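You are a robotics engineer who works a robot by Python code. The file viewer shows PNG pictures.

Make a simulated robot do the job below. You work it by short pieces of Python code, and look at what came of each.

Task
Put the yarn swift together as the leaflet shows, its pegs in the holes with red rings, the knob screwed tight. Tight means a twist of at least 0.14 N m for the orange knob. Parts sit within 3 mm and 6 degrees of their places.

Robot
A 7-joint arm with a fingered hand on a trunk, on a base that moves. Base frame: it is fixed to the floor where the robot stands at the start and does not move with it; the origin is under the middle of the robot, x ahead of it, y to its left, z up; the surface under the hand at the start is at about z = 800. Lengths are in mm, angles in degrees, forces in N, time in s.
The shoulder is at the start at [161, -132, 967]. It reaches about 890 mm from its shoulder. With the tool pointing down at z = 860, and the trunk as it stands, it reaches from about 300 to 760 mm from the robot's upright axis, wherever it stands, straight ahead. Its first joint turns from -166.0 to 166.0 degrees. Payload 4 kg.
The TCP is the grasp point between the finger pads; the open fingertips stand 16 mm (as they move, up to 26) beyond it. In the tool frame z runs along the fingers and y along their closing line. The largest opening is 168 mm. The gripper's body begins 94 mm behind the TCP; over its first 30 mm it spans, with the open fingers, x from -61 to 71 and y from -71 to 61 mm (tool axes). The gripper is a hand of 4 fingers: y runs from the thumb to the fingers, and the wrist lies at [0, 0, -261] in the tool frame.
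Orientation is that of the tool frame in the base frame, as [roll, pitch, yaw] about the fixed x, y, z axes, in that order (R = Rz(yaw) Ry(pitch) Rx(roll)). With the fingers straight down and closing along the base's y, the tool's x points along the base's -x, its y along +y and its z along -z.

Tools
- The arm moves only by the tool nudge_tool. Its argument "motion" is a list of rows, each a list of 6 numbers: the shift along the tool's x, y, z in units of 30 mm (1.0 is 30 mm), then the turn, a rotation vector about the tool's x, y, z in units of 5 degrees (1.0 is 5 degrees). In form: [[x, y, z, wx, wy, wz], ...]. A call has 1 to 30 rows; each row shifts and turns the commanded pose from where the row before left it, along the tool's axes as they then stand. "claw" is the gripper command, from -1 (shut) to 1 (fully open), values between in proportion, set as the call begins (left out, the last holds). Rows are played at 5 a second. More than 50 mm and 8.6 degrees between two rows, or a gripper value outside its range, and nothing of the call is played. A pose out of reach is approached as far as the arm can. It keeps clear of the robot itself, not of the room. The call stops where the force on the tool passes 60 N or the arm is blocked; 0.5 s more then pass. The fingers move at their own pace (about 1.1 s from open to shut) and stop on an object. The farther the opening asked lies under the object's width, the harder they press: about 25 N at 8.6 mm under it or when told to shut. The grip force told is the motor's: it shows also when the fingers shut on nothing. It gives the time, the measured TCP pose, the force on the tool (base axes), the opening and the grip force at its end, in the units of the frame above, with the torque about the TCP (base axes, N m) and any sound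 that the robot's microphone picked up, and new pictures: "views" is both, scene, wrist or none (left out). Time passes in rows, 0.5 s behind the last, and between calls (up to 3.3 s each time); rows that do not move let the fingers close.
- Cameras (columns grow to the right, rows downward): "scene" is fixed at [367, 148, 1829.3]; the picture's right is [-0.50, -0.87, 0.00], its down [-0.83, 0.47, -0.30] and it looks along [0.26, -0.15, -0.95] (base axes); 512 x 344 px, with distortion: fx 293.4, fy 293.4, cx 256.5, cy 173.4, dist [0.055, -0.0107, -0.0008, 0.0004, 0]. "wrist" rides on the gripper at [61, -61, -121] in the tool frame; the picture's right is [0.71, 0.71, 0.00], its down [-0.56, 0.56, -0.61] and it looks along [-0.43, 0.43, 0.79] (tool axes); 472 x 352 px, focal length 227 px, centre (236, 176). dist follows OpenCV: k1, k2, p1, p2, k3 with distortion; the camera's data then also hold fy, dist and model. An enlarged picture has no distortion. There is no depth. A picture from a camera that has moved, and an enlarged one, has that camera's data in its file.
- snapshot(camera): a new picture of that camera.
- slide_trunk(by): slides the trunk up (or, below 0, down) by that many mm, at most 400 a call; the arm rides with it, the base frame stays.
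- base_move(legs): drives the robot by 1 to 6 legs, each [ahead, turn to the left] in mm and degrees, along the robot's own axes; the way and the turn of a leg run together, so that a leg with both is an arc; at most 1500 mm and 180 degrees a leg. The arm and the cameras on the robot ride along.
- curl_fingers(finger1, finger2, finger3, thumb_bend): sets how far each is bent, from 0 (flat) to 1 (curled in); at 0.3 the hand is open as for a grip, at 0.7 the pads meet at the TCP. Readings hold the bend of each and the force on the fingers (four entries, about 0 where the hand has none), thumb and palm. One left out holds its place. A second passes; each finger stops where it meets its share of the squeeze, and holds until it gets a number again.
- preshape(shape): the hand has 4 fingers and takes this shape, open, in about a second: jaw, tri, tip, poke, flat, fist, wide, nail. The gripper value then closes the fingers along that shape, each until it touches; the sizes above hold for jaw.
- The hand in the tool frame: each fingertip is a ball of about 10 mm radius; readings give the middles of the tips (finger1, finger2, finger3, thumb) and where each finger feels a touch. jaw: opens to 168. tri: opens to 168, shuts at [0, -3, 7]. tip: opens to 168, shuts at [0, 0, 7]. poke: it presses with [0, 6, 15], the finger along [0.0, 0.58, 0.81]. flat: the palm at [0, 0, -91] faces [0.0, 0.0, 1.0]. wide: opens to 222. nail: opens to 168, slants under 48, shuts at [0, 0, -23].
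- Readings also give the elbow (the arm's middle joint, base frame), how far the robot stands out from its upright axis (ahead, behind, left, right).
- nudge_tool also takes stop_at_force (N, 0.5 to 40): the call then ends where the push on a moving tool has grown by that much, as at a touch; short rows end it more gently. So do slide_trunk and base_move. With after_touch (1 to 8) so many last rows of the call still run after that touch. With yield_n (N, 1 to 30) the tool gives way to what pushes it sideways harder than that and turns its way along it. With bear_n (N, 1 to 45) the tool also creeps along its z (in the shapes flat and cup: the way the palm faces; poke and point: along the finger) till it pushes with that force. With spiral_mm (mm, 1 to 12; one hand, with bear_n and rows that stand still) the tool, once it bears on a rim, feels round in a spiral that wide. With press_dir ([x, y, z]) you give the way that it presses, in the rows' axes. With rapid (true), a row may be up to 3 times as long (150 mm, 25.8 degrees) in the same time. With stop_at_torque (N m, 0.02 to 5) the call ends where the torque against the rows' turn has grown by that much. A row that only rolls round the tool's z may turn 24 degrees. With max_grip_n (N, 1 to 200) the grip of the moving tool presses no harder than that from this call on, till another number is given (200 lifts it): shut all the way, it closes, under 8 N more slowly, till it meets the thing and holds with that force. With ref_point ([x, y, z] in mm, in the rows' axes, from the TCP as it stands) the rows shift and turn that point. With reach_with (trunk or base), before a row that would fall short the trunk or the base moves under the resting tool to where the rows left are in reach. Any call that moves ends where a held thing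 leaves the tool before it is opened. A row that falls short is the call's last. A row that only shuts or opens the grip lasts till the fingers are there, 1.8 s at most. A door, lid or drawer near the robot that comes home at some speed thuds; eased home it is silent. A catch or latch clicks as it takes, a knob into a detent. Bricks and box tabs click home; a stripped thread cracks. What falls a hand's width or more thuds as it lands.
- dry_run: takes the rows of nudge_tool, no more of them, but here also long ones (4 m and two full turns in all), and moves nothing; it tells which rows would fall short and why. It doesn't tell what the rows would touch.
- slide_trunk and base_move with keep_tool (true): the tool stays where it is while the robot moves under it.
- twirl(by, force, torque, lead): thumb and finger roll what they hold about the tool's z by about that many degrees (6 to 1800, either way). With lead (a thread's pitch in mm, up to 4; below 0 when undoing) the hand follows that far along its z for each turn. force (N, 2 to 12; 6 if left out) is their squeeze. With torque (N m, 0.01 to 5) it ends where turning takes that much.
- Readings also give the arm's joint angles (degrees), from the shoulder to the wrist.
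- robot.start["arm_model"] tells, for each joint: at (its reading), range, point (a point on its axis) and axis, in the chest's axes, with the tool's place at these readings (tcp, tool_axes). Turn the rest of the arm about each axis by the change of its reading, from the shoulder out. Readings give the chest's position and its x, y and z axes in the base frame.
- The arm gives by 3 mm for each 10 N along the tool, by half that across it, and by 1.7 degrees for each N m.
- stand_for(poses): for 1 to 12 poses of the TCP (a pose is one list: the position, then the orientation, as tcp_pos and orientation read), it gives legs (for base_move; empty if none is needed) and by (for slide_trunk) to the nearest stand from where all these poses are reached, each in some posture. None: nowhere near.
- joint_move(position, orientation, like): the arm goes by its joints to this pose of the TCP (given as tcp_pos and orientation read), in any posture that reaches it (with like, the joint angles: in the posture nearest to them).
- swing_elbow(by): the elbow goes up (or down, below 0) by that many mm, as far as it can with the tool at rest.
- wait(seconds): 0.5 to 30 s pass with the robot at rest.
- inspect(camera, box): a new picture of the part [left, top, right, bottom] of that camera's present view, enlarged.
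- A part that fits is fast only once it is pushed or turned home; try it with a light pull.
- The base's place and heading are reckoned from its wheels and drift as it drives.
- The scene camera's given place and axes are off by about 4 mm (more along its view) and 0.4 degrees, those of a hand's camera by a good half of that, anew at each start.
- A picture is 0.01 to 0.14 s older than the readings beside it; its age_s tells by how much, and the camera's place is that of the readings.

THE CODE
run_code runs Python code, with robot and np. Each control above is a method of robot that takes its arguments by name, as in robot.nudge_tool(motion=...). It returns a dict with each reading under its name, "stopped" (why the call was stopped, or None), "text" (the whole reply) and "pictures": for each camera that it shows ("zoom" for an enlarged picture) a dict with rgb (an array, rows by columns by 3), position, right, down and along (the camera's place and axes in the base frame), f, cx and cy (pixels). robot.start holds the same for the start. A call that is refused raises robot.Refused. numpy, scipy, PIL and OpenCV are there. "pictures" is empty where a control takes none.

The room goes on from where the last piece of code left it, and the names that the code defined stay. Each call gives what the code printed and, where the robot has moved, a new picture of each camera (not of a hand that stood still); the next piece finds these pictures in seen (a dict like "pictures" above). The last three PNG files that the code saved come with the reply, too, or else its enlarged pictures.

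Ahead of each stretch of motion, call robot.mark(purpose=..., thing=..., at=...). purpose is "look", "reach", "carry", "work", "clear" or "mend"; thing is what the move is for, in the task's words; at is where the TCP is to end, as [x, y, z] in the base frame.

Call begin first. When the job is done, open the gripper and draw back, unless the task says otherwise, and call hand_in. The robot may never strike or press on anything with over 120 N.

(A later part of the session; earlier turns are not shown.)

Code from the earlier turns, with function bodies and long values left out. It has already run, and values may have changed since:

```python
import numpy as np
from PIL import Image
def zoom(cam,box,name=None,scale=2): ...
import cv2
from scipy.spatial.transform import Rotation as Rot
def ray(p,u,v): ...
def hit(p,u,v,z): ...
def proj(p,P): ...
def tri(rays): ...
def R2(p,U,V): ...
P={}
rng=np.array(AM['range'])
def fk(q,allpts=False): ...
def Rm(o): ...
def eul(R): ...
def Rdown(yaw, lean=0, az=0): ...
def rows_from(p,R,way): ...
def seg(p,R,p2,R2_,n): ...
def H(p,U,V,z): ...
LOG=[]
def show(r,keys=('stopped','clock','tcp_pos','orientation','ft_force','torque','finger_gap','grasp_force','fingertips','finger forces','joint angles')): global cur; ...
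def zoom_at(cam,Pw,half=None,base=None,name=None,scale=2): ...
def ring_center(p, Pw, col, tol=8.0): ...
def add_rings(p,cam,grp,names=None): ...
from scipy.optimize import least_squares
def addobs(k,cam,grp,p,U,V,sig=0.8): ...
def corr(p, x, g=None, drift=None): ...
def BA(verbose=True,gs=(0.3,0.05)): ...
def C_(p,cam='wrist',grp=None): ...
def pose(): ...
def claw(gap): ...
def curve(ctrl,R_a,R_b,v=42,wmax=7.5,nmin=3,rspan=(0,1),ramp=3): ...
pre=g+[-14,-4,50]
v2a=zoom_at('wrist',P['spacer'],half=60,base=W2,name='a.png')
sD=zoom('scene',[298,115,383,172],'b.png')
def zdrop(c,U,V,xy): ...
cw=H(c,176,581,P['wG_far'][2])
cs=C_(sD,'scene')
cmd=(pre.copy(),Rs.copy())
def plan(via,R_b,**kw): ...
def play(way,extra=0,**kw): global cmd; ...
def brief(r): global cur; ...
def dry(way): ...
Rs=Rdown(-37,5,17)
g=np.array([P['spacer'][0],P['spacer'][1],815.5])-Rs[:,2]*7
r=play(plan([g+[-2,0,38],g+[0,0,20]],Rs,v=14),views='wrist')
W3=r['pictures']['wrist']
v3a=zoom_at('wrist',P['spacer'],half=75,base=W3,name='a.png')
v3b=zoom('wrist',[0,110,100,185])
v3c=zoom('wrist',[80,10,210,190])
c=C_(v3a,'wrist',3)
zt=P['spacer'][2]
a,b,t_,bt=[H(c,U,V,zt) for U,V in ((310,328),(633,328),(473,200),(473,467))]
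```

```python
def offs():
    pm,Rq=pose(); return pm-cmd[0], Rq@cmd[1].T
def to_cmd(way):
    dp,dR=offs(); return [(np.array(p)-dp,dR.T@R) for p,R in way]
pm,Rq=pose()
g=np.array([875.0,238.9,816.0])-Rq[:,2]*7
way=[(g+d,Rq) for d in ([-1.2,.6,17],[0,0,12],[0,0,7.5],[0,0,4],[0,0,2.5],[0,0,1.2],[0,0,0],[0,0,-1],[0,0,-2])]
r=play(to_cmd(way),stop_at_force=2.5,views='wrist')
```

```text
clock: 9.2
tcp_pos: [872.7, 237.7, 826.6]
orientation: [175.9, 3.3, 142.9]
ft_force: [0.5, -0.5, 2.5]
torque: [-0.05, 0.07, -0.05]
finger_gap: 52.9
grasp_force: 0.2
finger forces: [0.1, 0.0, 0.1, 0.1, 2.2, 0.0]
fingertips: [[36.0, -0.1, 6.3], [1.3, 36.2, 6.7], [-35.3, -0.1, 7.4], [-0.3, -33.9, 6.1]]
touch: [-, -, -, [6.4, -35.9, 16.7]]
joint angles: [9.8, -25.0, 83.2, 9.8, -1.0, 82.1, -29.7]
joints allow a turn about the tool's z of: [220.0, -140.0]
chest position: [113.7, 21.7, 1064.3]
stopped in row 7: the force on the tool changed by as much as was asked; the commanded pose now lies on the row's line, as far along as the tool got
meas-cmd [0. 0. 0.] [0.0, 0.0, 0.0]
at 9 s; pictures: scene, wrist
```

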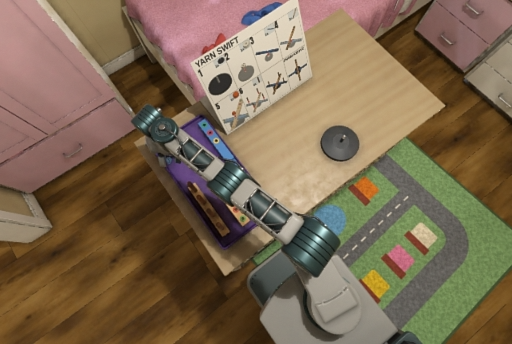

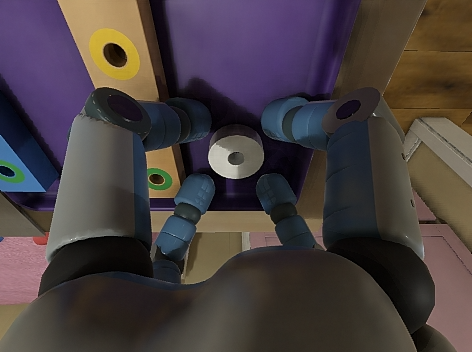

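```python
W4=r['pictures']['wrist']
v4a=zoom('wrist',[156,85,316,215],'a.png')
pm,Rq=pose()
print('touch',pm+Rq@np.array([6.4,-35.9,16.7]),[pm+Rq@np.array(t) for t in cur['fingertips']])
def draw(p,pts=(),circles=(),name='b.png',scale=2):
    im=cv2.resize(np.ascontiguousarray(p['rgb']),None,fx=scale,fy=scale,interpolation=cv2.INTER_CUBIC)
    for q in pts:
        u,v=proj(p,q)*scale; cv2.drawMarker(im,(int(round(u)),int(round(v))),(255,255,0),cv2.MARKER_CROSS,9,1)
    for cen,rad,*n in circles:
        n=np.array(n[0]) if n else np.array([0,0,1.]); e1=np.cross(n,[1,0.01,0]); e1/=np.linalg.norm(e1); e2=np.cross(n,e1)
        for a in np.linspace(0,2*np.pi,36,endpoint=False):
            u,v=proj(p,np.array(cen)+rad*(np.cos(a)*e1+np.sin(a)*e2))*scale
            cv2.circle(im,(int(round(u-.5)),int(round(v-.5))),1,(255,0,0),-1)
    Image.fromarray(im).save(name)
c=C_(v4a)
tips=[pm+Rq@np.array(t) for t in cur['fingertips']]
draw(c,tips+[pm+Rq@np.array([6.4,-35.9,16.7])],[(P['spacer'],19),(P['spacer']-[0,0,13],19)]+[(t,10,(t-c['position'])/np.linalg.norm(t-c['position'])) for t in tips])
```

```text
touch [847.6 213.3 807. ] [array([844.5, 259.4, 818.2]), array([893.9, 267.5, 822.4]), array([901.4, 216.5, 821.3]), array([853.2, 210.6, 818.1])]
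at 9 s; pictures: a.png, b.png
```

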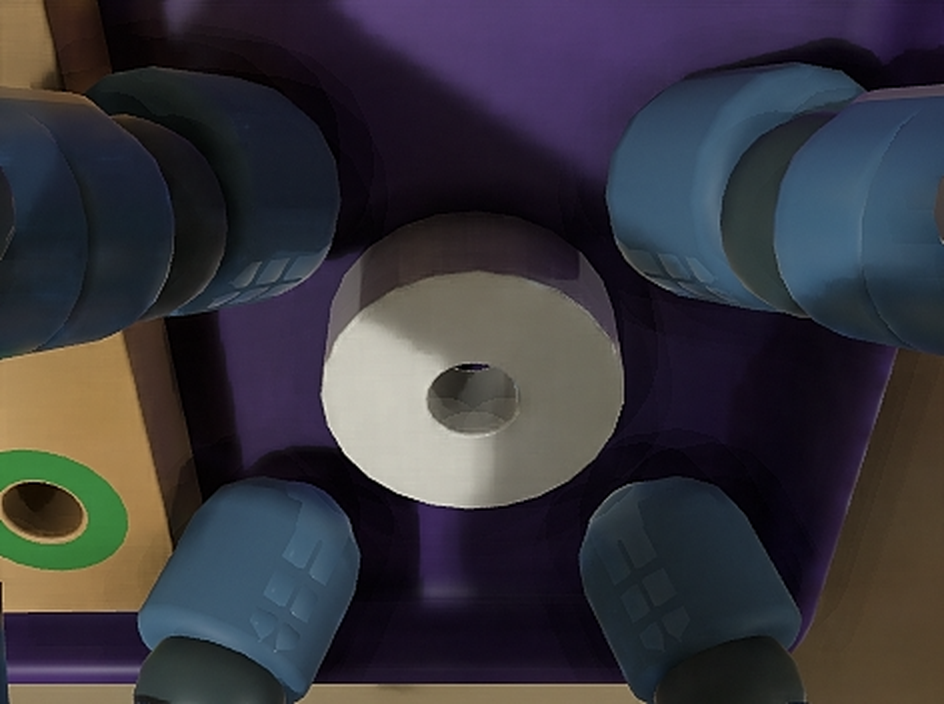

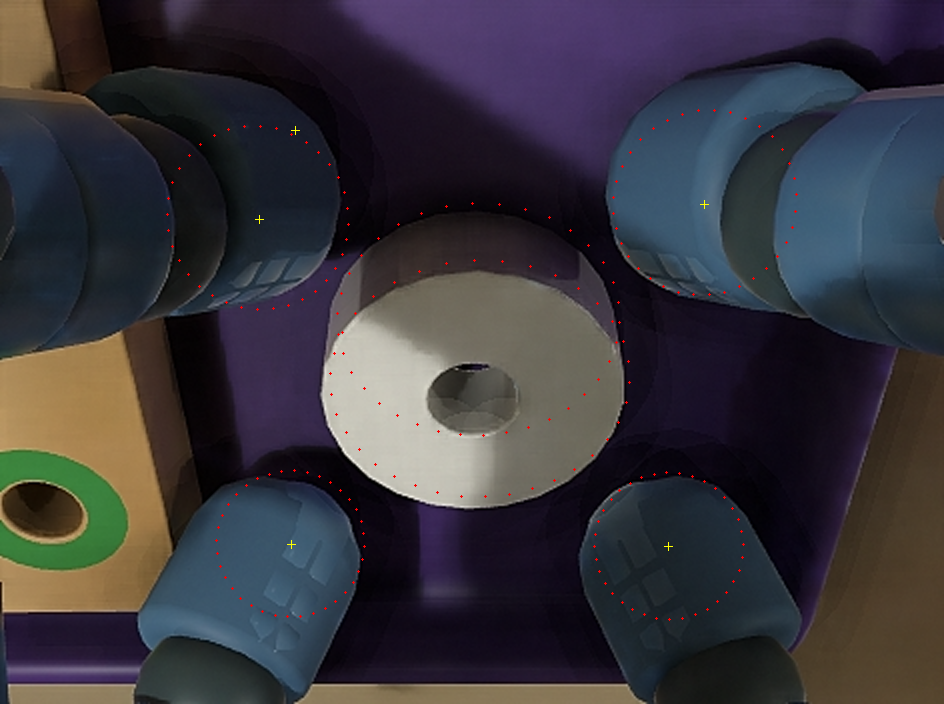

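```python
import re,json
def sync_cmd():
    global cmd
    T=np.array(cur['fingertips'],float); A=[];B=[]
    for d in ([0,0,0],[1003.3,0,0],[0,1001.7,0],[0,0,-1002.1],[-701.3,-700.6,0]):
        t=robot.dry_run(motion=[[d[0]/30,d[1]/30,d[2]/30,0,0,0]])['text']
        q=json.loads(re.search(r'\(base frame\): (\[\[.*\]\])',t).group(1))
        A+=list(T+d); B+=q
    A=np.array(A);B=np.array(B,float)
    R_=Rot.align_vectors(B-B.mean(0),A-A.mean(0))[0].as_matrix()
    cmd=(B.mean(0)-R_@A.mean(0),R_)
    pm,Rq=pose(); print('cmd',cmd[0],eul(R_),'meas-cmd',pm-cmd[0],np.round(Rot.from_matrix(Rq@cmd[1].T).as_rotvec(degrees=True),2).tolist())
sync_cmd()
robot.mark(purpose='reach',thing='white spacer',at=[872.7,237.7,827])
p,R=cmd
r=play([(p+[0,0,0.4],R)],extra=3,claw=-1,max_grip_n=10,views='wrist')
v5a=zoom('wrist',[156,85,316,215],'a.png')
```

```text
cmd [875.7 237.3 824.1] [175.8   3.1 143. ] meas-cmd [-3.   0.4  2.5] [-0.2, -0.16, -0.11]
clock: 10.8
tcp_pos: [873.5, 238.0, 826.3]
orientation: [175.9, 3.3, 142.9]
ft_force: [0.0, -0.3, 0.2]
mean force: [0.18, -0.45, 0.26]
torque: [0.0, 0.02, -0.02]
finger_gap: 33.2
grasp_force: 7.1
finger forces: [5.3, 6.5, 6.0, 0.0, 6.9, 0.0]
fingertips: [[26.1, -0.3, 6.1], [0.3, 27.3, 7.4], [-27.1, 0.0, 6.3], [0.1, -25.1, 7.8]]
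touch: [[19.0, 1.3, 6.6], [-0.4, 19.9, 8.6], [-18.7, 0.0, 8.0], [1.5, -17.7, 6.2]]
joint angles: [9.2, -24.3, 82.7, 11.1, -1.3, 81.2, -29.5]
joints allow a turn about the tool's z of: [220.0, -140.0]
chest position: [113.1, 21.1, 1065.5]
meas-cmd [-2.2  0.7  1.8] [-0.2, -0.16, -0.11]
at 11 s; pictures: scene, wrist, a.png
```

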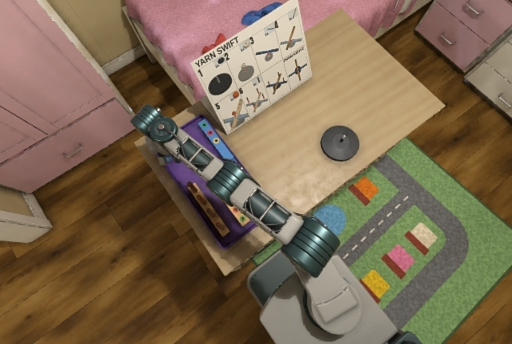

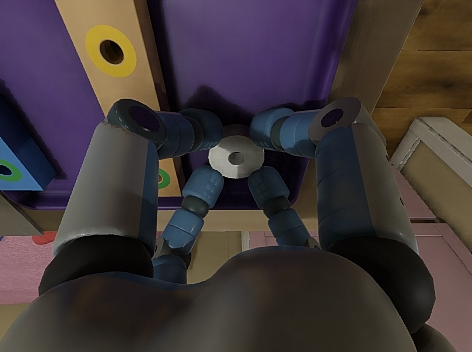

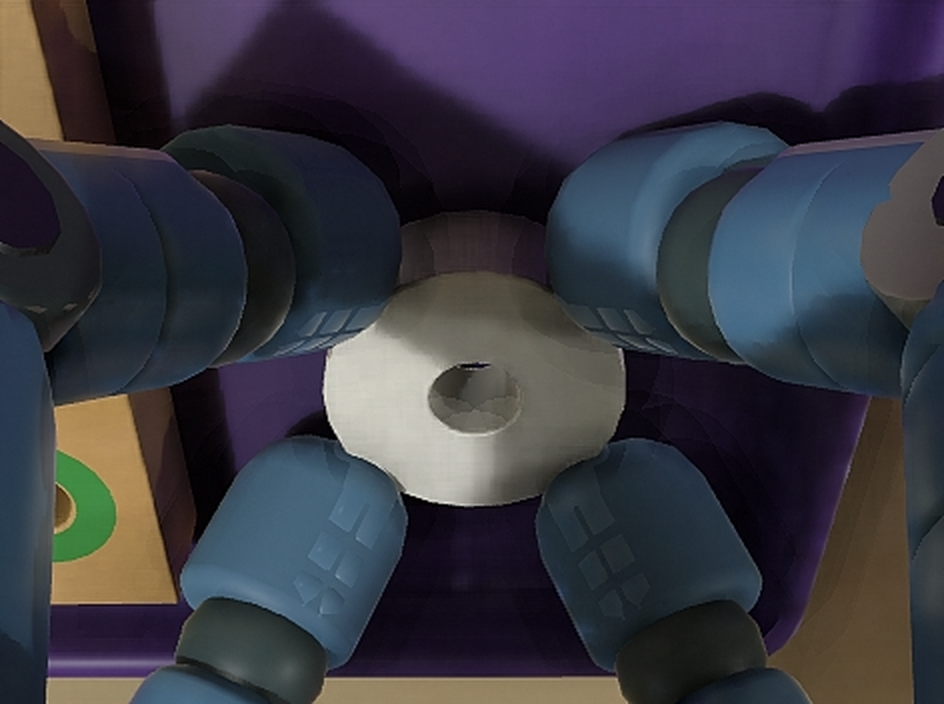

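```python
Rs_meas=pose()[1].copy(); ps_meas=pose()[0].copy()
W5=r['pictures']['wrist']
p,R=cmd
tgt=np.array([590.,-323,912])
robot.mark(purpose='carry',thing='white spacer onto the spindle',at=[590,-323,842])
way=plan([p+[-4,-1,90],[760,170,960],[640,-100,960],tgt+[0,0,55],tgt],R,v=42)
print(np.array([w_[0] for w_ in way]))
r=play(way,views='wrist')
W6=r['pictures']['wrist']
v6a=zoom('wrist',[156,85,316,215],'a.png')
v6b=zoom('wrist',[136,20,336,170],'b.png')
```

```text
[[ 874.6  236.8  835.1]
 [ 867.7  232.1  857.6]
 [ 849.   215.4  885.1]
 [ 825.7  189.7  905.1]
 [ 802.6  159.9  918.9]
 [ 780.6  127.9  928.9]
 [ 759.7   94.4  936.4]
 [ 739.9   59.9  942.1]
 [ 721.2   24.6  946.4]
 [ 703.5  -11.3  949.6]
 [ 686.6  -47.7  951.9]
 [ 670.7  -84.5  953.2]
 [ 655.5 -121.7  953.7]
 [ 641.2 -159.2  953.2]
 [ 627.7 -197.   951.6]
 [ 615.1 -235.   948.4]
 [ 603.4 -273.   942.7]
 [ 594.5 -305.   932.8]
 [ 590.5 -321.1  919.7]
 [ 590.  -323.   912. ]]
clock: 12.0
tcp_pos: [860.9, 226.0, 869.7]
orientation: [175.6, 3.5, 142.7]
ft_force: [-1.3, -0.2, 1.0]
torque: [0.03, -0.02, 0.01]
finger_gap: 17.7
grasp_force: 0.0
finger forces: [0.0, 0.0, 0.0, 0.0, 0.0, 0.0]
fingertips: [[19.8, -0.1, 7.2], [-0.1, 18.7, 6.0], [-18.2, -0.2, 5.9], [0.3, -17.0, 5.7]]
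joint angles: [18.4, -35.9, 74.8, 15.7, 2.4, 84.3, -30.7]
joints allow a turn about the tool's z of: [250.0, -140.0]
chest position: [112.2, 19.6, 1055.8]
stopped in row 4: the held thing left the tool; the commanded pose is now the measured one
meas-cmd [0. 0. 0.] [0.0, 0.0, 0.0]
at 12 s; pictures: scene, wrist, a.png, b.png
```

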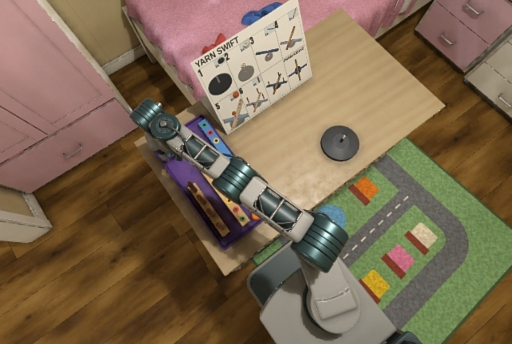

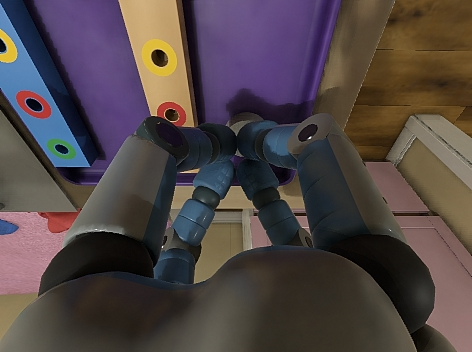

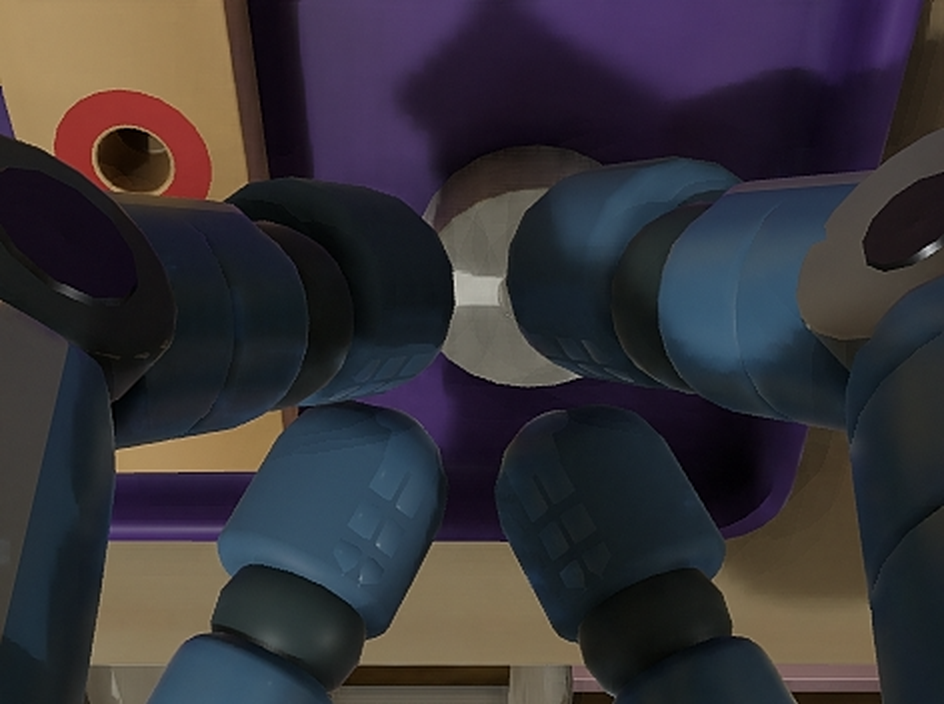

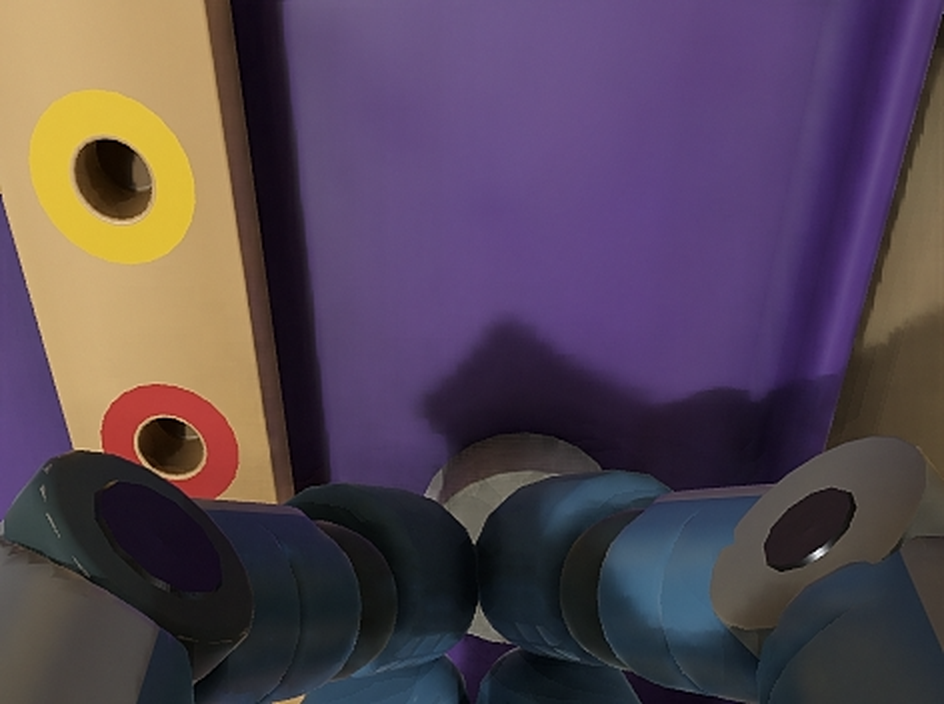

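```python
robot.mark(purpose='mend',thing='white spacer',at=[873,238,826])
r=brief(robot.preshape(shape='tip'))
W7=robot.snapshot(camera='wrist')['pictures']['wrist']
v7a=zoom_at('wrist',P['spacer'],half=60,base=W7,name='a.png')
s7=zoom('scene',[110,85,230,190],'b.png')
print(r['bend'])
```

```text
clock: 13.3
tcp_pos: [861.3, 226.7, 868.2]
orientation: [175.7, 3.7, 143.0]
ft_force: [0.2, -0.2, -0.6]
torque: [0.02, -0.01, 0.0]
finger_gap: 168.2
grasp_force: 0.0
finger forces: [0.0, 0.0, 0.0, 0.0, 0.0, 0.0]
fingertips: [[113.9, 0.3, -6.2], [-0.1, 89.9, 8.6], [-114.7, 0.0, -6.4], [0.3, -89.7, 8.0]]
joint angles: [18.7, -36.1, 75.1, 15.5, 1.7, 84.2, -30.2]
chest position: [114.0, 21.5, 1056.5]
[0.13, 0.32, 0.13, 0.3]
at 13 s; pictures: scene, wrist, a.png, b.png
```

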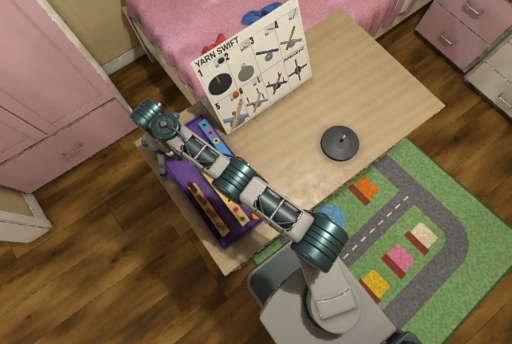

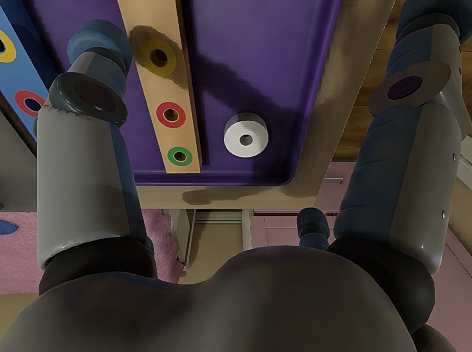

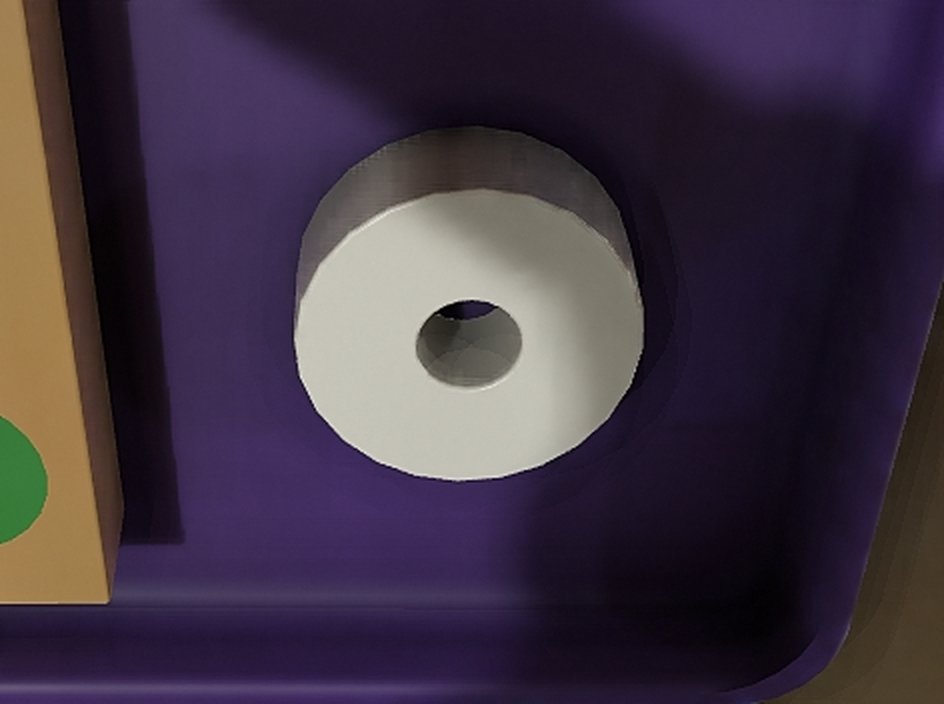

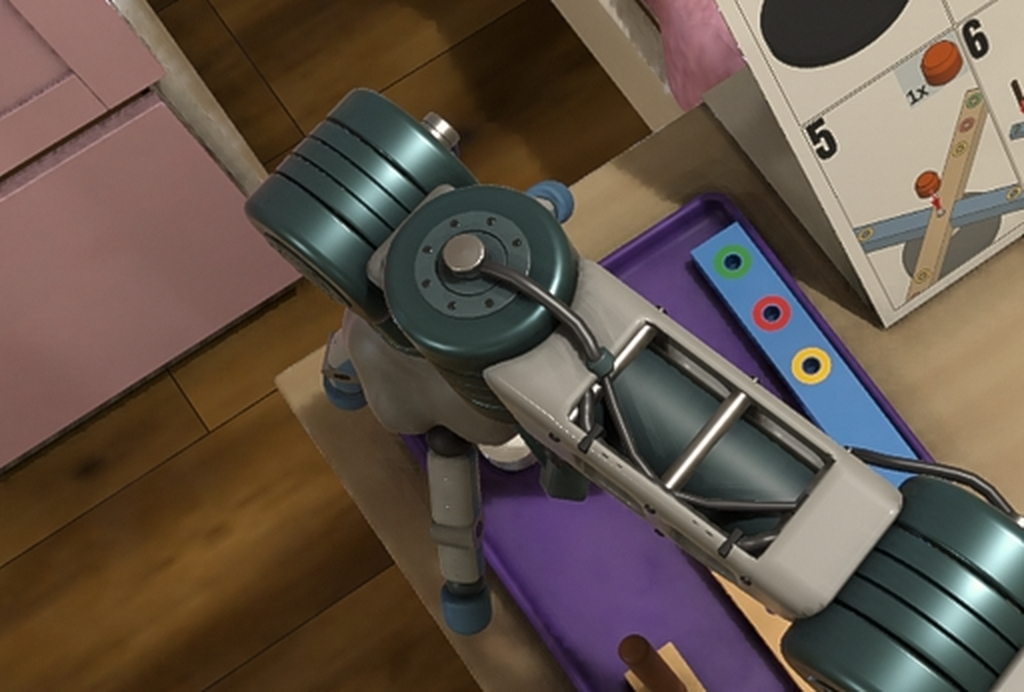

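```python
c=C_(v7a); zt=P['spacer'][2]
a,b,t_,bt=[H(c,U,V,zt) for U,V in ((294.5,335),(644,325),(469,189),(469,482))]
print(np.linalg.norm(a-b),np.linalg.norm(t_-bt),(t_+bt)/2,H(c,469,344.5,zt))
sp2=H(c,469,344.5,zt)
v7b=zoom('wrist',[125,25,235,185])
for k in ('wR_far','wG_far','wY_far'):
    b_=ring_center(v7b,P[k],k[1]); print(k,b_ and hit(C_(v7b),b_[1],b_[2],P[k][2])-P[k])
r=brief(robot.preshape(shape='nail')); print(r['bend'])
sync_cmd()
```

```text
37.76958730220468 38.1281230839551 [875.1 239.6 816.4] [875.  239.6 816.4]
wR_far [-0.4 -1.3  0. ]
wG_far [-0.4 -1.3  0. ]
wY_far None
clock: 14.2
tcp_pos: [861.2, 226.8, 868.2]
orientation: [175.7, 3.7, 143.0]
ft_force: [-0.5, -0.2, 0.0]
torque: [-0.05, -0.04, 0.03]
finger_gap: 168.2
grasp_force: 0.0
finger forces: [0.1, 0.0, 0.0, 0.0, 0.0, 0.0]
fingertips: [[123.4, -0.4, -12.1], [0.2, 92.9, 7.7], [-124.1, 0.1, -11.4], [-0.1, -94.5, 6.5]]
joint angles: [18.7, -36.1, 75.1, 15.5, 1.7, 84.2, -30.2]
chest position: [114.0, 21.5, 1056.5]
[0.05, 0.3, 0.05, 0.3]
cmd [862.8 228.2 866. ] [175.6   3.2 142.9] meas-cmd [-1.6 -1.4  2.2] [-0.4, -0.3, 0.08]
at 14 s; pictures: scene, wrist, 090_zoom.png
```

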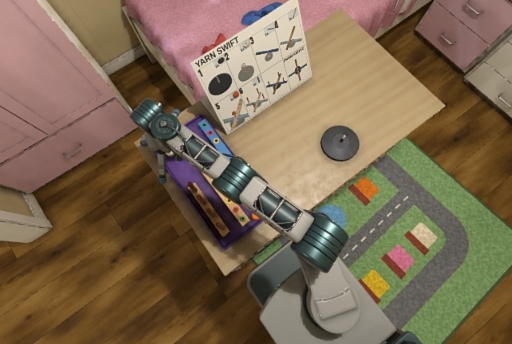

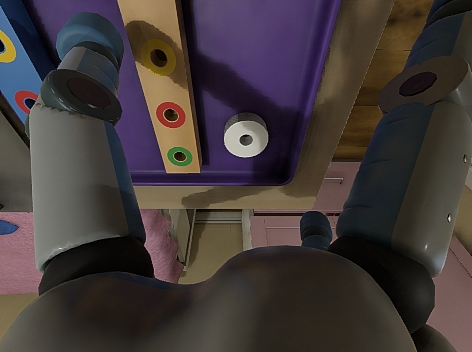

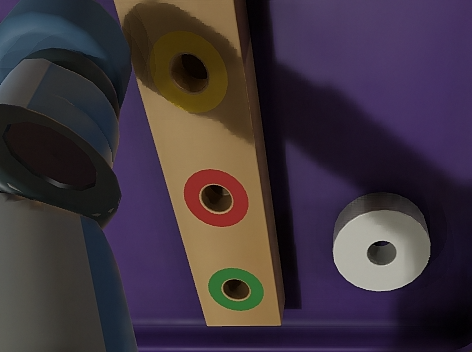

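```python
Rn=Rdown(-37,7.5,-37)
pre=np.array([875,239.6,856])-Rn[:,2]*0
way=to_cmd(curve([pose()[0],pre],pose()[1],Rn,v=6,nmin=5))
dry(way)
r=play(way,extra=1,claw=claw(48),views='wrist'); print(r['bend'])
W8=r['pictures']['wrist']
v8a=zoom('wrist',[156,85,316,215],'a.png')
```

```text
7 would fall short: row 7 (row 7: the arm can't take that pose from this posture; short by 3.0 mm and 1.0 degrees; the last pose is in reach with the trunk moved by 50.0 mm; with reach_with the robot looks for a place from which the rows are in reach)
fingertips at the last pose, as now bent (base frame): [[777.0, 316.0, 850.0], [933.0, 315.0, 847.0], [973.0, 167.0, 881.0], [821.0, 165.0, 846.0]]
clock: 17.1
tcp_pos: [871.0, 240.4, 854.2]
orientation: [179.4, 7.4, 142.9]
ft_force: [0.3, 0.3, -0.5]
torque: [0.0, 0.0, 0.01]
finger_gap: 52.8
grasp_force: 3.0
finger forces: [0.1, 0.0, 0.1, 0.1, 0.0, 0.0]
fingertips: [[123.4, -0.4, -12.1], [-0.9, 33.5, -15.6], [-122.7, -0.1, -12.0], [0.2, -32.6, -20.9]]
joint angles: [-11.6, -3.6, 71.2, 25.3, 25.6, 78.4, -55.9]
joints allow a turn about the tool's z of: [0.0, 0.0]
chest position: [112.5, 20.7, 1052.7]
meas-cmd [-5.6 -0.6  0.4] [0.13, -0.58, 0.06]
[0.05, 0.62, 0.06, 0.45]
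at 17 s; pictures: scene, wrist, a.png
```

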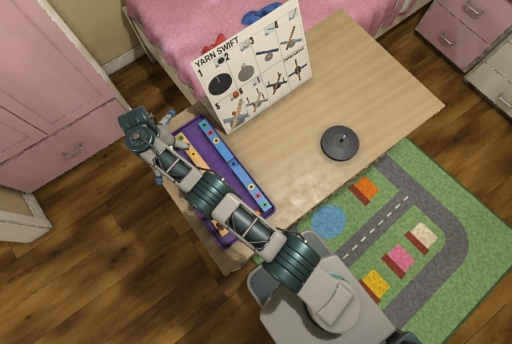

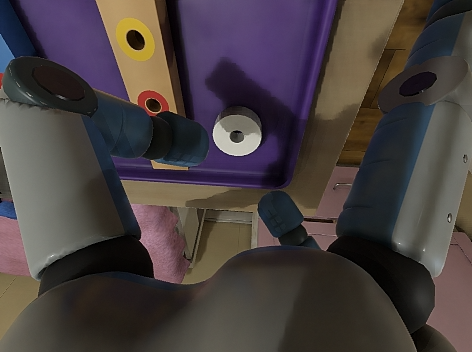

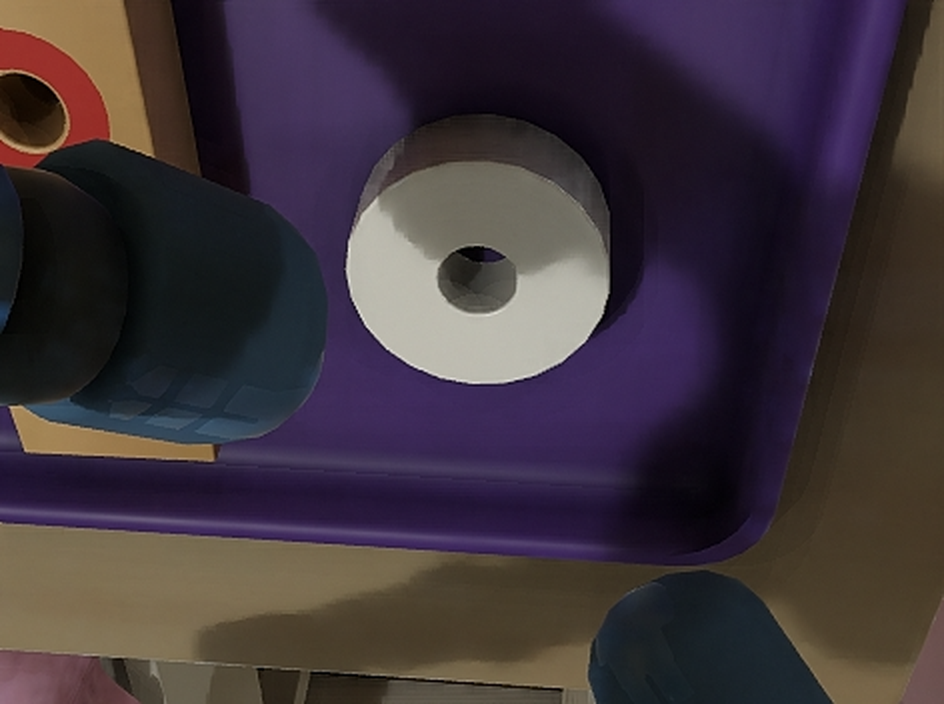

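```python
r=brief(robot.preshape(shape='tip'))
sync_cmd()
Rn=Rdown(-37,8.7,-37)
g=np.array([875,239.6,817.5])-Rn[:,2]*7
robot.mark(purpose='mend',thing='white spacer',at=[float(x) for x in g])
pm,Rq=pose()
way=curve([pm,g+[0,0,19]],Rq,Rn,v=3,nmin=6)
off_nom=np.array([-1.6,-0.6,1.0]); dR=offs()[1]
way=[(p-off_nom,dR.T@R) for p,R in way]
dry(way)
r=play(way,claw=claw(50),views='wrist'); print(r['bend'])
W9=r['pictures']['wrist']
v9a=zoom('wrist',[156,85,316,215],'a.png')
```

```text
clock: 18.0
tcp_pos: [871.1, 240.5, 854.1]
orientation: [179.4, 7.4, 142.9]
ft_force: [0.8, -0.7, -0.1]
torque: [-0.01, -0.03, 0.0]
finger_gap: 165.0
grasp_force: 0.0
finger forces: [0.1, 0.0, 0.0, 0.0, 0.0, 0.0]
fingertips: [[124.5, -0.2, -13.0], [0.1, 91.6, 6.9], [-123.9, 0.2, -12.9], [-0.1, -90.4, 7.9]]
joint angles: [-11.6, -3.6, 71.2, 25.3, 25.6, 78.4, -55.9]
chest position: [112.6, 20.8, 1052.7]
cmd [876.6 240.7 853.6] [179.9   7.  142.9] meas-cmd [-5.5 -0.2  0.5] [0.16, -0.6, 0.05]
7 every row is in reach
fingertips at the last pose, as now bent (base frame): [[776.0, 316.0, 837.0], [931.0, 313.0, 834.0], [972.0, 168.0, 873.0], [822.0, 168.0, 836.0]]
clock: 19.5
tcp_pos: [870.2, 241.5, 851.8]
orientation: [179.9, 7.6, 143.0]
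ft_force: [1.4, 0.2, -0.1]
torque: [-0.01, -0.01, -0.02]
finger_gap: 72.9
grasp_force: 0.0
finger forces: [0.0, 0.0, 0.1, 0.0, 0.0, 0.0]
fingertips: [[124.5, -0.2, -13.0], [0.0, 48.7, 6.6], [-123.9, 0.2, -12.9], [0.4, -43.7, 6.7]]
joint angles: [-12.2, -3.1, 70.8, 27.9, 24.2, 76.4, -54.4]
out of reach, approached as far as the arm can: row 4 (row 4: the arm can't take that pose from this posture; short by 4.0 mm and 1.0 degrees)
joints allow a turn about the tool's z of: [230.0, -120.0]
chest position: [113.3, 20.4, 1059.5]
meas-cmd [-5.6  0.7  9.4] [0.9, 0.22, 0.06]
[0.05, 0.51, 0.04, 0.54]
at 20 s; pictures: scene, wrist, a.png
```

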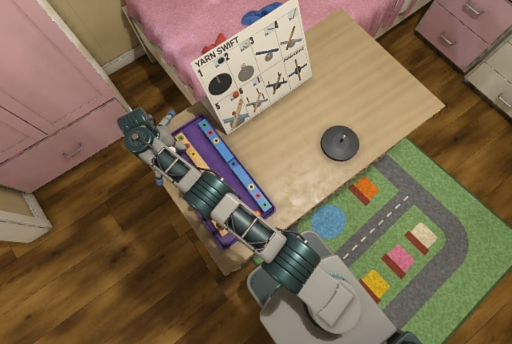

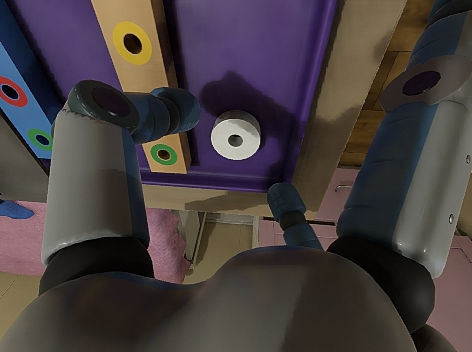

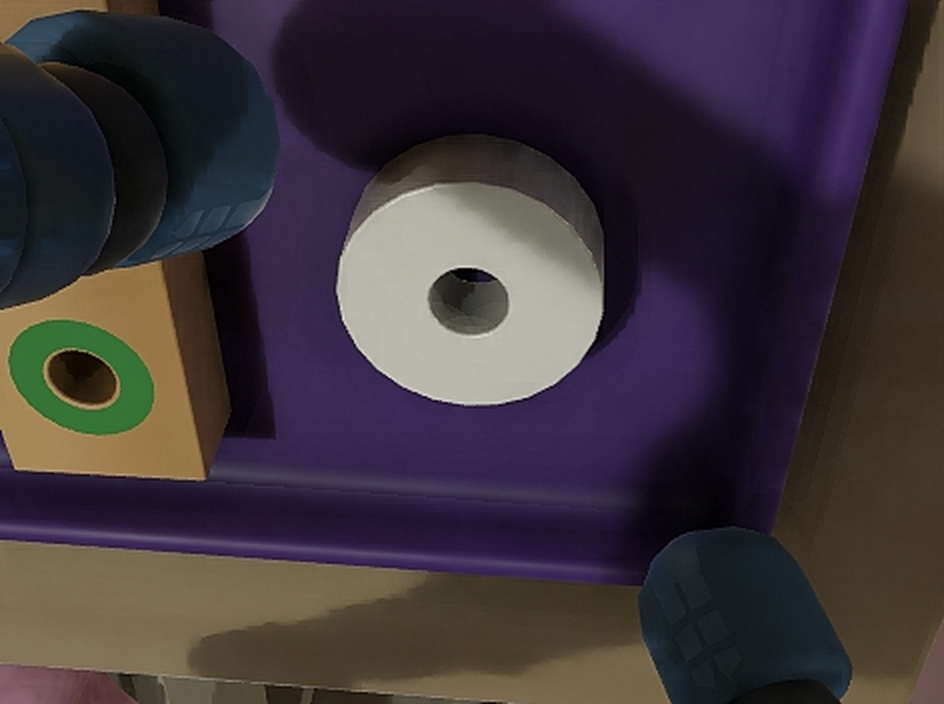

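```python
for L in LOG[::2]:
    p_,M=fk(np.array(L['joint angles'])); A=np.array(L['chest axes']).T
    print(np.array(L['chest position'])+A@p_-L['tcp_pos'], np.round(Rot.from_matrix(A@M@Rm(L['orientation']).T).as_rotvec(degrees=True),2).tolist(), L['chest axes'][2])
def maxreach(Rt,tgt,dirv,dz=0):
    A=np.array(cur['chest axes']).T; c0=np.array(cur['chest position'])+[0,0,dz]
    p_,M=fk(np.array(cur['joint angles'])); e=np.array(cur['tcp_pos'])-(np.array(cur['chest position'])+A@p_)
    def f(q):
        p_,M=fk(q); return np.r_[c0+A@p_+e-(tgt+dirv*60), ]*1, Rot.from_matrix(A@M@Rt.T).as_rotvec(degrees=True)
    def res(q):
        d,w_=f(q); al=d@dirv; return np.r_[al*0.05,(d-al*dirv)*3,w_*20]
    s_=least_squares(res,np.array(cur['joint angles']),bounds=(rng[:,0],rng[:,1]))
    return round(60+f(s_.x)[0]@dirv,1),s_.x
dv=np.array([np.cos(np.radians(7)),np.sin(np.radians(7)),0])
for yaw,lean,az in ((-37,5,17),(-37,0,0),(-37,5,-37),(-37,8.7,-37),(-37,12,-37),(-25,8,-25),(53,6,53),(53,8,53),(45,7,45)):
    Rt=Rdown(yaw,lean,az); print(yaw,lean,az,maxreach(Rt,np.array([875,239.6,817.5])-Rt[:,2]*7,dv))
sb=zoom('scene',[235,210,320,267],'a.png')
```

```text
[-0.9 -0.8 -4.3] [0.08, -0.03, 0.06] [-0.0073, 0.0084, 0.9999]
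[ 0.5 -2.1 -4.8] [0.02, 0.0, -0.03] [-0.011, 0.0128, 0.9999]
[ 0.2  0.2 -4.5] [0.08, -0.06, -0.02] [-0.0111, 0.0129, 0.9999]
[ 0.2  0.3 -4.2] [0.09, 0.13, -0.14] [-0.011, 0.0128, 0.9999]
[-0.6 -1.3 -4.5] [0.18, 0.07, -0.07] [-0.0111, 0.0128, 0.9999]
[-0.2 -1.3 -4.4] [0.09, -0.04, -0.0] [-0.011, 0.0129, 0.9999]
-37 5 17 (np.float64(9.5), array([ -9.3,   0.4,  79.9,  15.6,  -5.3,  79.8, -31.7]))
-37 0 0 (np.float64(-14.7), array([ -9.9,   1.2,  78.8,  17.5,  -8.2,  84. , -29. ]))
-37 5 -37 (np.float64(-4.0), array([-11.7,  -1.7,  77. ,  21.2,  17.6,  78.9, -49.9]))
-37 8.7 -37 (np.float64(1.7), array([-13.3,  -2.1,  75.7,  24.2,  25.5,  74.5, -55.5]))
-37 12 -37 (np.float64(6.9), array([-14.6,  -2.2,  75.3,  25.6,  30.7,  71. , -58.8]))
-25 8 -25 (np.float64(9.3), array([-12.4,  -1.6,  77.2,  21.2,  19.9,  75.6, -63.5]))
53 6 53 (np.float64(3.8), array([  -7.5,    1.7,   76.8,   21.8,  -20.4,   76.4, -110.1]))
53 8 53 (np.float64(10.1), array([  -6.7,    1.7,   76.7,   22.3,  -22.8,   74.2, -108.6]))
45 7 45 (np.float64(11.1), array([  -7.5,    1.4,   77.5,   20.5,  -18.6,   75.7, -103.6]))
at 20 s; pictures: a.png
```

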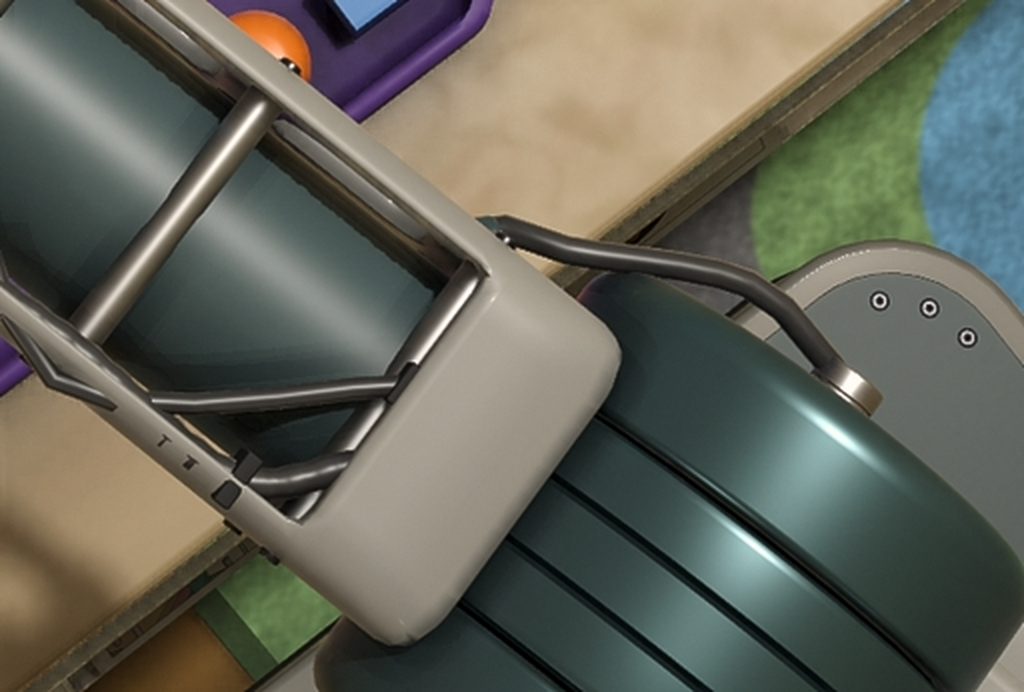

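```python
cs=C_(sb,'scene'); n_=np.array([0.992,0.125,0])
print('base front',H(cs,775,282,270)@n_,H(cs,312,643,270)@n_,'table low',H(cs,750,175,0)@n_,H(cs,750,175,270)@n_,'top',H(cs,700,185,803)@n_)
robot.mark(purpose='mend',thing='white spacer (come within reach)',at=[870,241,852])
r=brief(robot.base_move(legs=[[16,0]],keep_tool=True)); print(r['robot x, y, heading'],r['chest axes'])
sync_cmd()
W10=robot.snapshot(camera='wrist')['pictures']['wrist']
v10a=zoom('wrist',[156,85,316,215],'a.png')
```

```text
base front 378.17153906637907 379.056406567143 table low 427.48047442027496 420.34605249650593 top 412.6581291675298
clock: 21.1
tcp_pos: [870.7, 241.9, 851.5]
orientation: [179.8, 7.6, 143.0]
ft_force: [0.0, -0.4, -0.6]
torque: [-0.01, 0.03, 0.03]
finger_gap: 50.1
grasp_force: 0.1
finger forces: [0.0, 0.0, 0.0, 0.0, 0.0, 0.0]
fingertips: [[124.5, -0.2, -13.0], [0.2, 34.2, 7.3], [-124.8, -0.6, -13.4], [-0.3, -33.5, 5.8]]
joint angles: [-15.8, 2.6, 60.3, 47.3, 14.2, 67.7, -46.0]
chest position: [129.1, 21.9, 1057.6]
[142.1, 10.1, 7.1] [[0.9923, 0.1235, 0.0096], [-0.1233, 0.9923, -0.0141], [-0.0113, 0.0128, 0.9999]]
cmd [872.3 241.3 849.2] [179.7   7.6 143. ] meas-cmd [-1.6  0.6  2.3] [-0.11, 0.02, -0.01]
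at 21 s; pictures: scene, wrist, a.png
```

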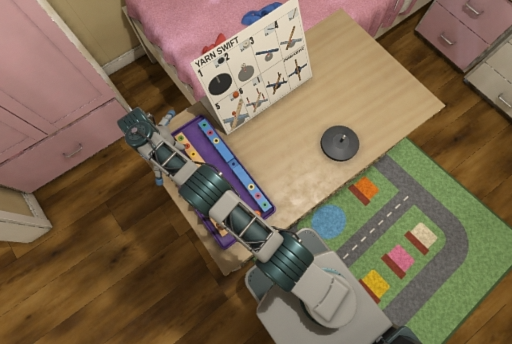

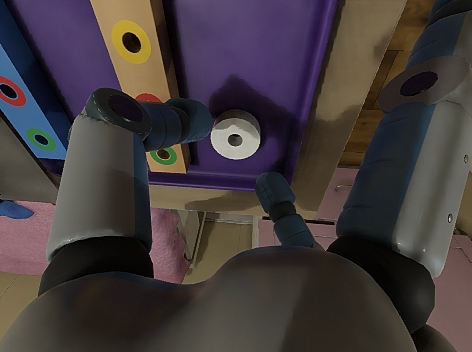

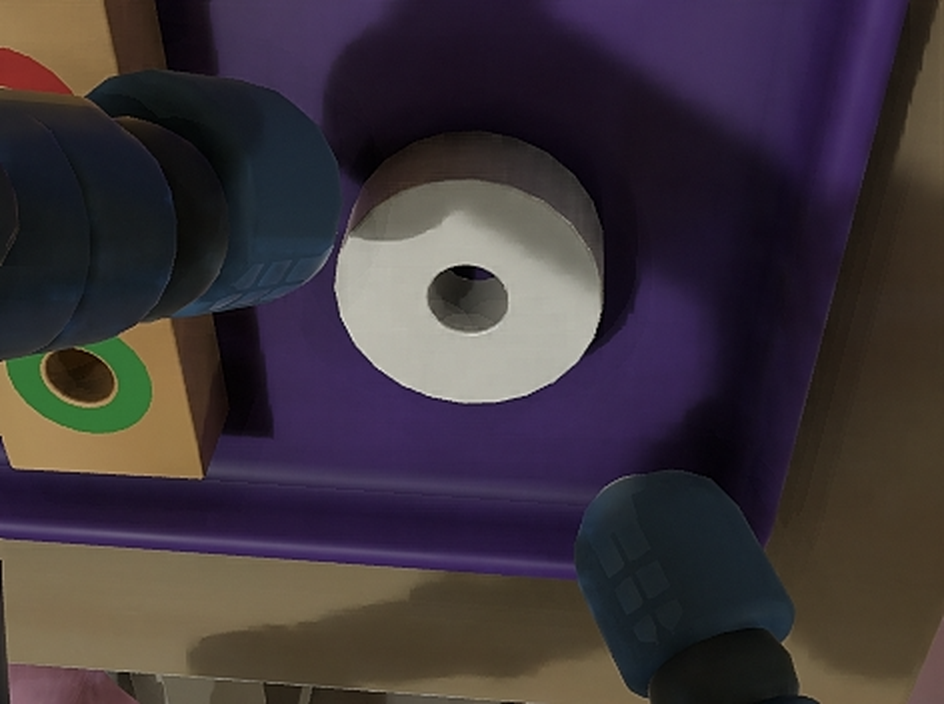

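```python
c=C_(v10a); print([H(c,468,299,z) for z in (816.4,819)])
cen=H(c,468,299,818)
Rn=Rdown(-37,4,-37)@Rot.from_euler('x',0.0,degrees=True).as_matrix()
g=np.array([cen[0],cen[1],816.5])-Rn[:,2]*7
pm,Rq=pose()
way=seg(pm,Rq,g+[0,0,15],Rn,3)+[(g+[0,0,d],Rn) for d in (10.5,6.5,4,2.6,1.6,0.6,-0.4,-1.4,-2.4,-3.4)]
way=to_cmd(way); dry(way)
robot.mark(purpose='mend',thing='white spacer',at=[float(x) for x in g])
r=play(way,stop_at_force=4,views='wrist')
W11=r['pictures']['wrist']
v11a=zoom('wrist',[156,85,316,215],'a.png')
pm,Rq=pose(); print([pm+Rq@np.array(t) for t in cur['fingertips']], H(C_(v11a),468,299,818))
```

```text
[array([875.2, 239.3, 816.4]), array([873.4, 239.3, 819. ])]
13 every row is in reach
fingertips at the last pose, as now bent (base frame): [[776.0, 314.0, 822.0], [896.0, 266.0, 811.0], [974.0, 165.0, 839.0], [855.0, 212.0, 812.0]]
clock: 24.0
tcp_pos: [873.0, 238.2, 825.7]
orientation: [179.9, 4.4, 143.0]
ft_force: [0.4, -0.6, 1.8]
torque: [-0.04, 0.02, 0.0]
finger_gap: 48.8
grasp_force: 0.1
finger forces: [0.0, 0.0, 0.0, 0.0, 1.8, 0.1]
fingertips: [[124.5, -0.2, -13.0], [0.0, 35.1, 7.0], [-124.4, -0.2, -12.6], [0.0, -34.0, 6.6]]
touch: [-, -, -, [5.8, -35.4, 18.3]]
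joint angles: [-14.2, 2.9, 66.6, 40.4, 7.8, 70.6, -42.1]
joints allow a turn about the tool's z of: [240.0, -130.0]
chest position: [128.9, 21.8, 1057.6]
stopped in row 12: the force on the tool changed by as much as was asked; the commanded pose now lies on the row's line, as far along as the tool got
meas-cmd [0. 0. 0.] [0.0, 0.0, 0.0]
[array([772.9, 313.3, 829.1]), array([894.6, 265.9, 818.8]), array([971.2, 164. , 847.8]), array([853. , 210.7, 819.1])] [860.3 236.8 818. ]
at 24 s; pictures: scene, wrist, a.png
```

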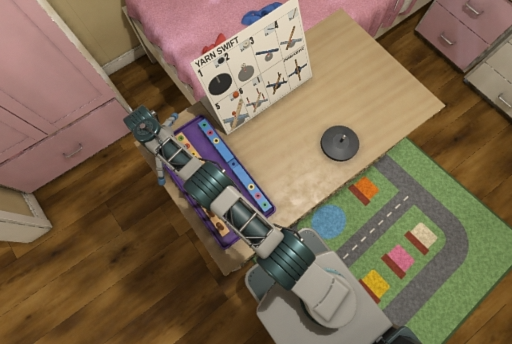

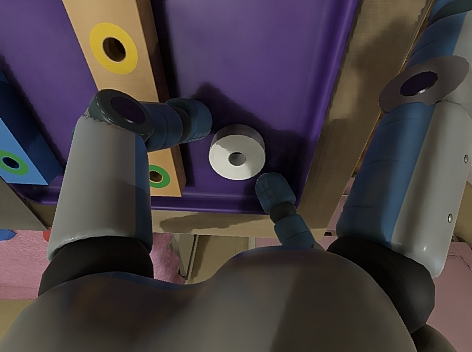

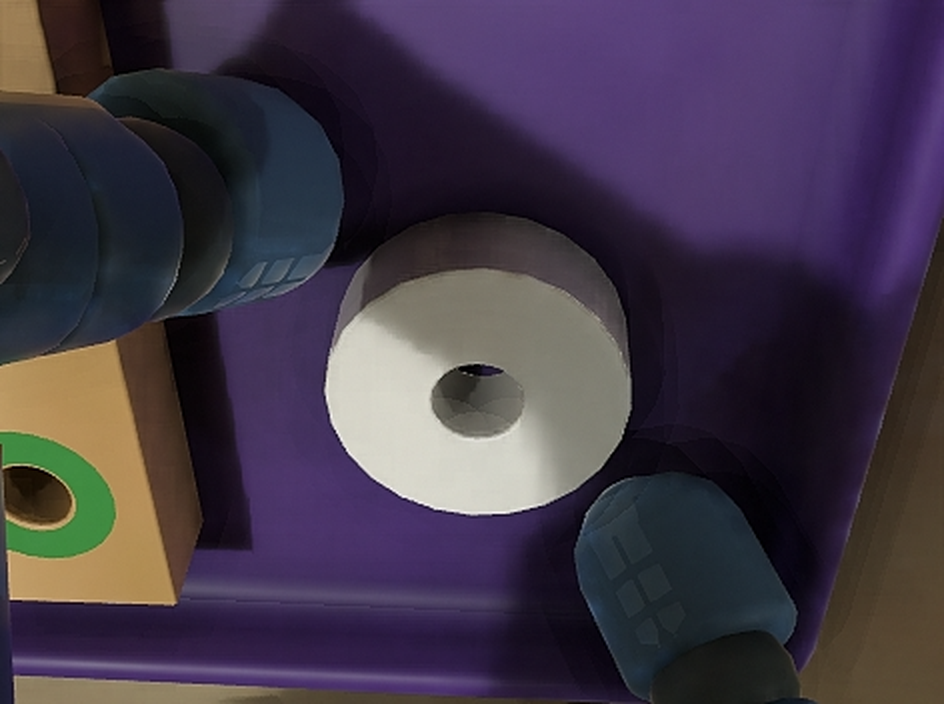

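```python
r=brief(robot.nudge_tool(motion=[[0]*6]*3,bear_n=3.5,views='none'))
r=brief(robot.nudge_tool(motion=[[0]*6]*6,claw=-1,max_grip_n=5,bear_n=3,views='wrist'))
W12=r['pictures']['wrist']
v12a=zoom('wrist',[176,105,296,205],'a.png')
```

```text
clock: 25.1
tcp_pos: [874.4, 238.9, 822.1]
orientation: [179.7, 4.3, 143.0]
ft_force: [-0.7, -0.1, 0.1]
mean force: [0.1, -0.15, 1.89]
torque: [0.04, 0.02, 0.0]
finger_gap: 50.6
grasp_force: 0.0
finger forces: [0.0, 0.0, 0.1, 0.0, 0.1, 0.0]
fingertips: [[122.8, 0.4, -10.9], [0.2, 28.8, 5.6], [-120.2, 0.1, -9.7], [0.0, -32.8, 4.8]]
joint angles: [-14.2, 2.9, 66.9, 40.1, 7.7, 70.6, -42.0]
joints allow a turn about the tool's z of: [240.0, -130.0]
chest position: [128.9, 21.9, 1057.6]
clock: 26.9
tcp_pos: [874.0, 238.7, 822.4]
orientation: [179.9, 4.0, 143.0]
ft_force: [-0.6, -1.1, 3.4]
mean force: [-0.16, -0.62, 2.49]
torque: [-0.08, 0.06, 0.02]
finger_gap: 41.3
grasp_force: 4.8
finger forces: [0.1, 2.6, 0.0, 0.0, 5.0, 0.0]
fingertips: [[103.6, 0.0, 2.1], [0.2, 24.9, 5.7], [-103.0, -0.5, 2.4], [-1.4, -29.1, 5.5]]
touch: [-, [0.2, 17.5, 4.2], -, [3.0, -26.8, 11.4]]
joint angles: [-14.0, 2.9, 67.3, 39.4, 7.3, 71.2, -41.8]
joints allow a turn about the tool's z of: [240.0, -130.0]
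chest position: [128.7, 21.8, 1057.6]
at 27 s; pictures: scene, wrist, a.png
```

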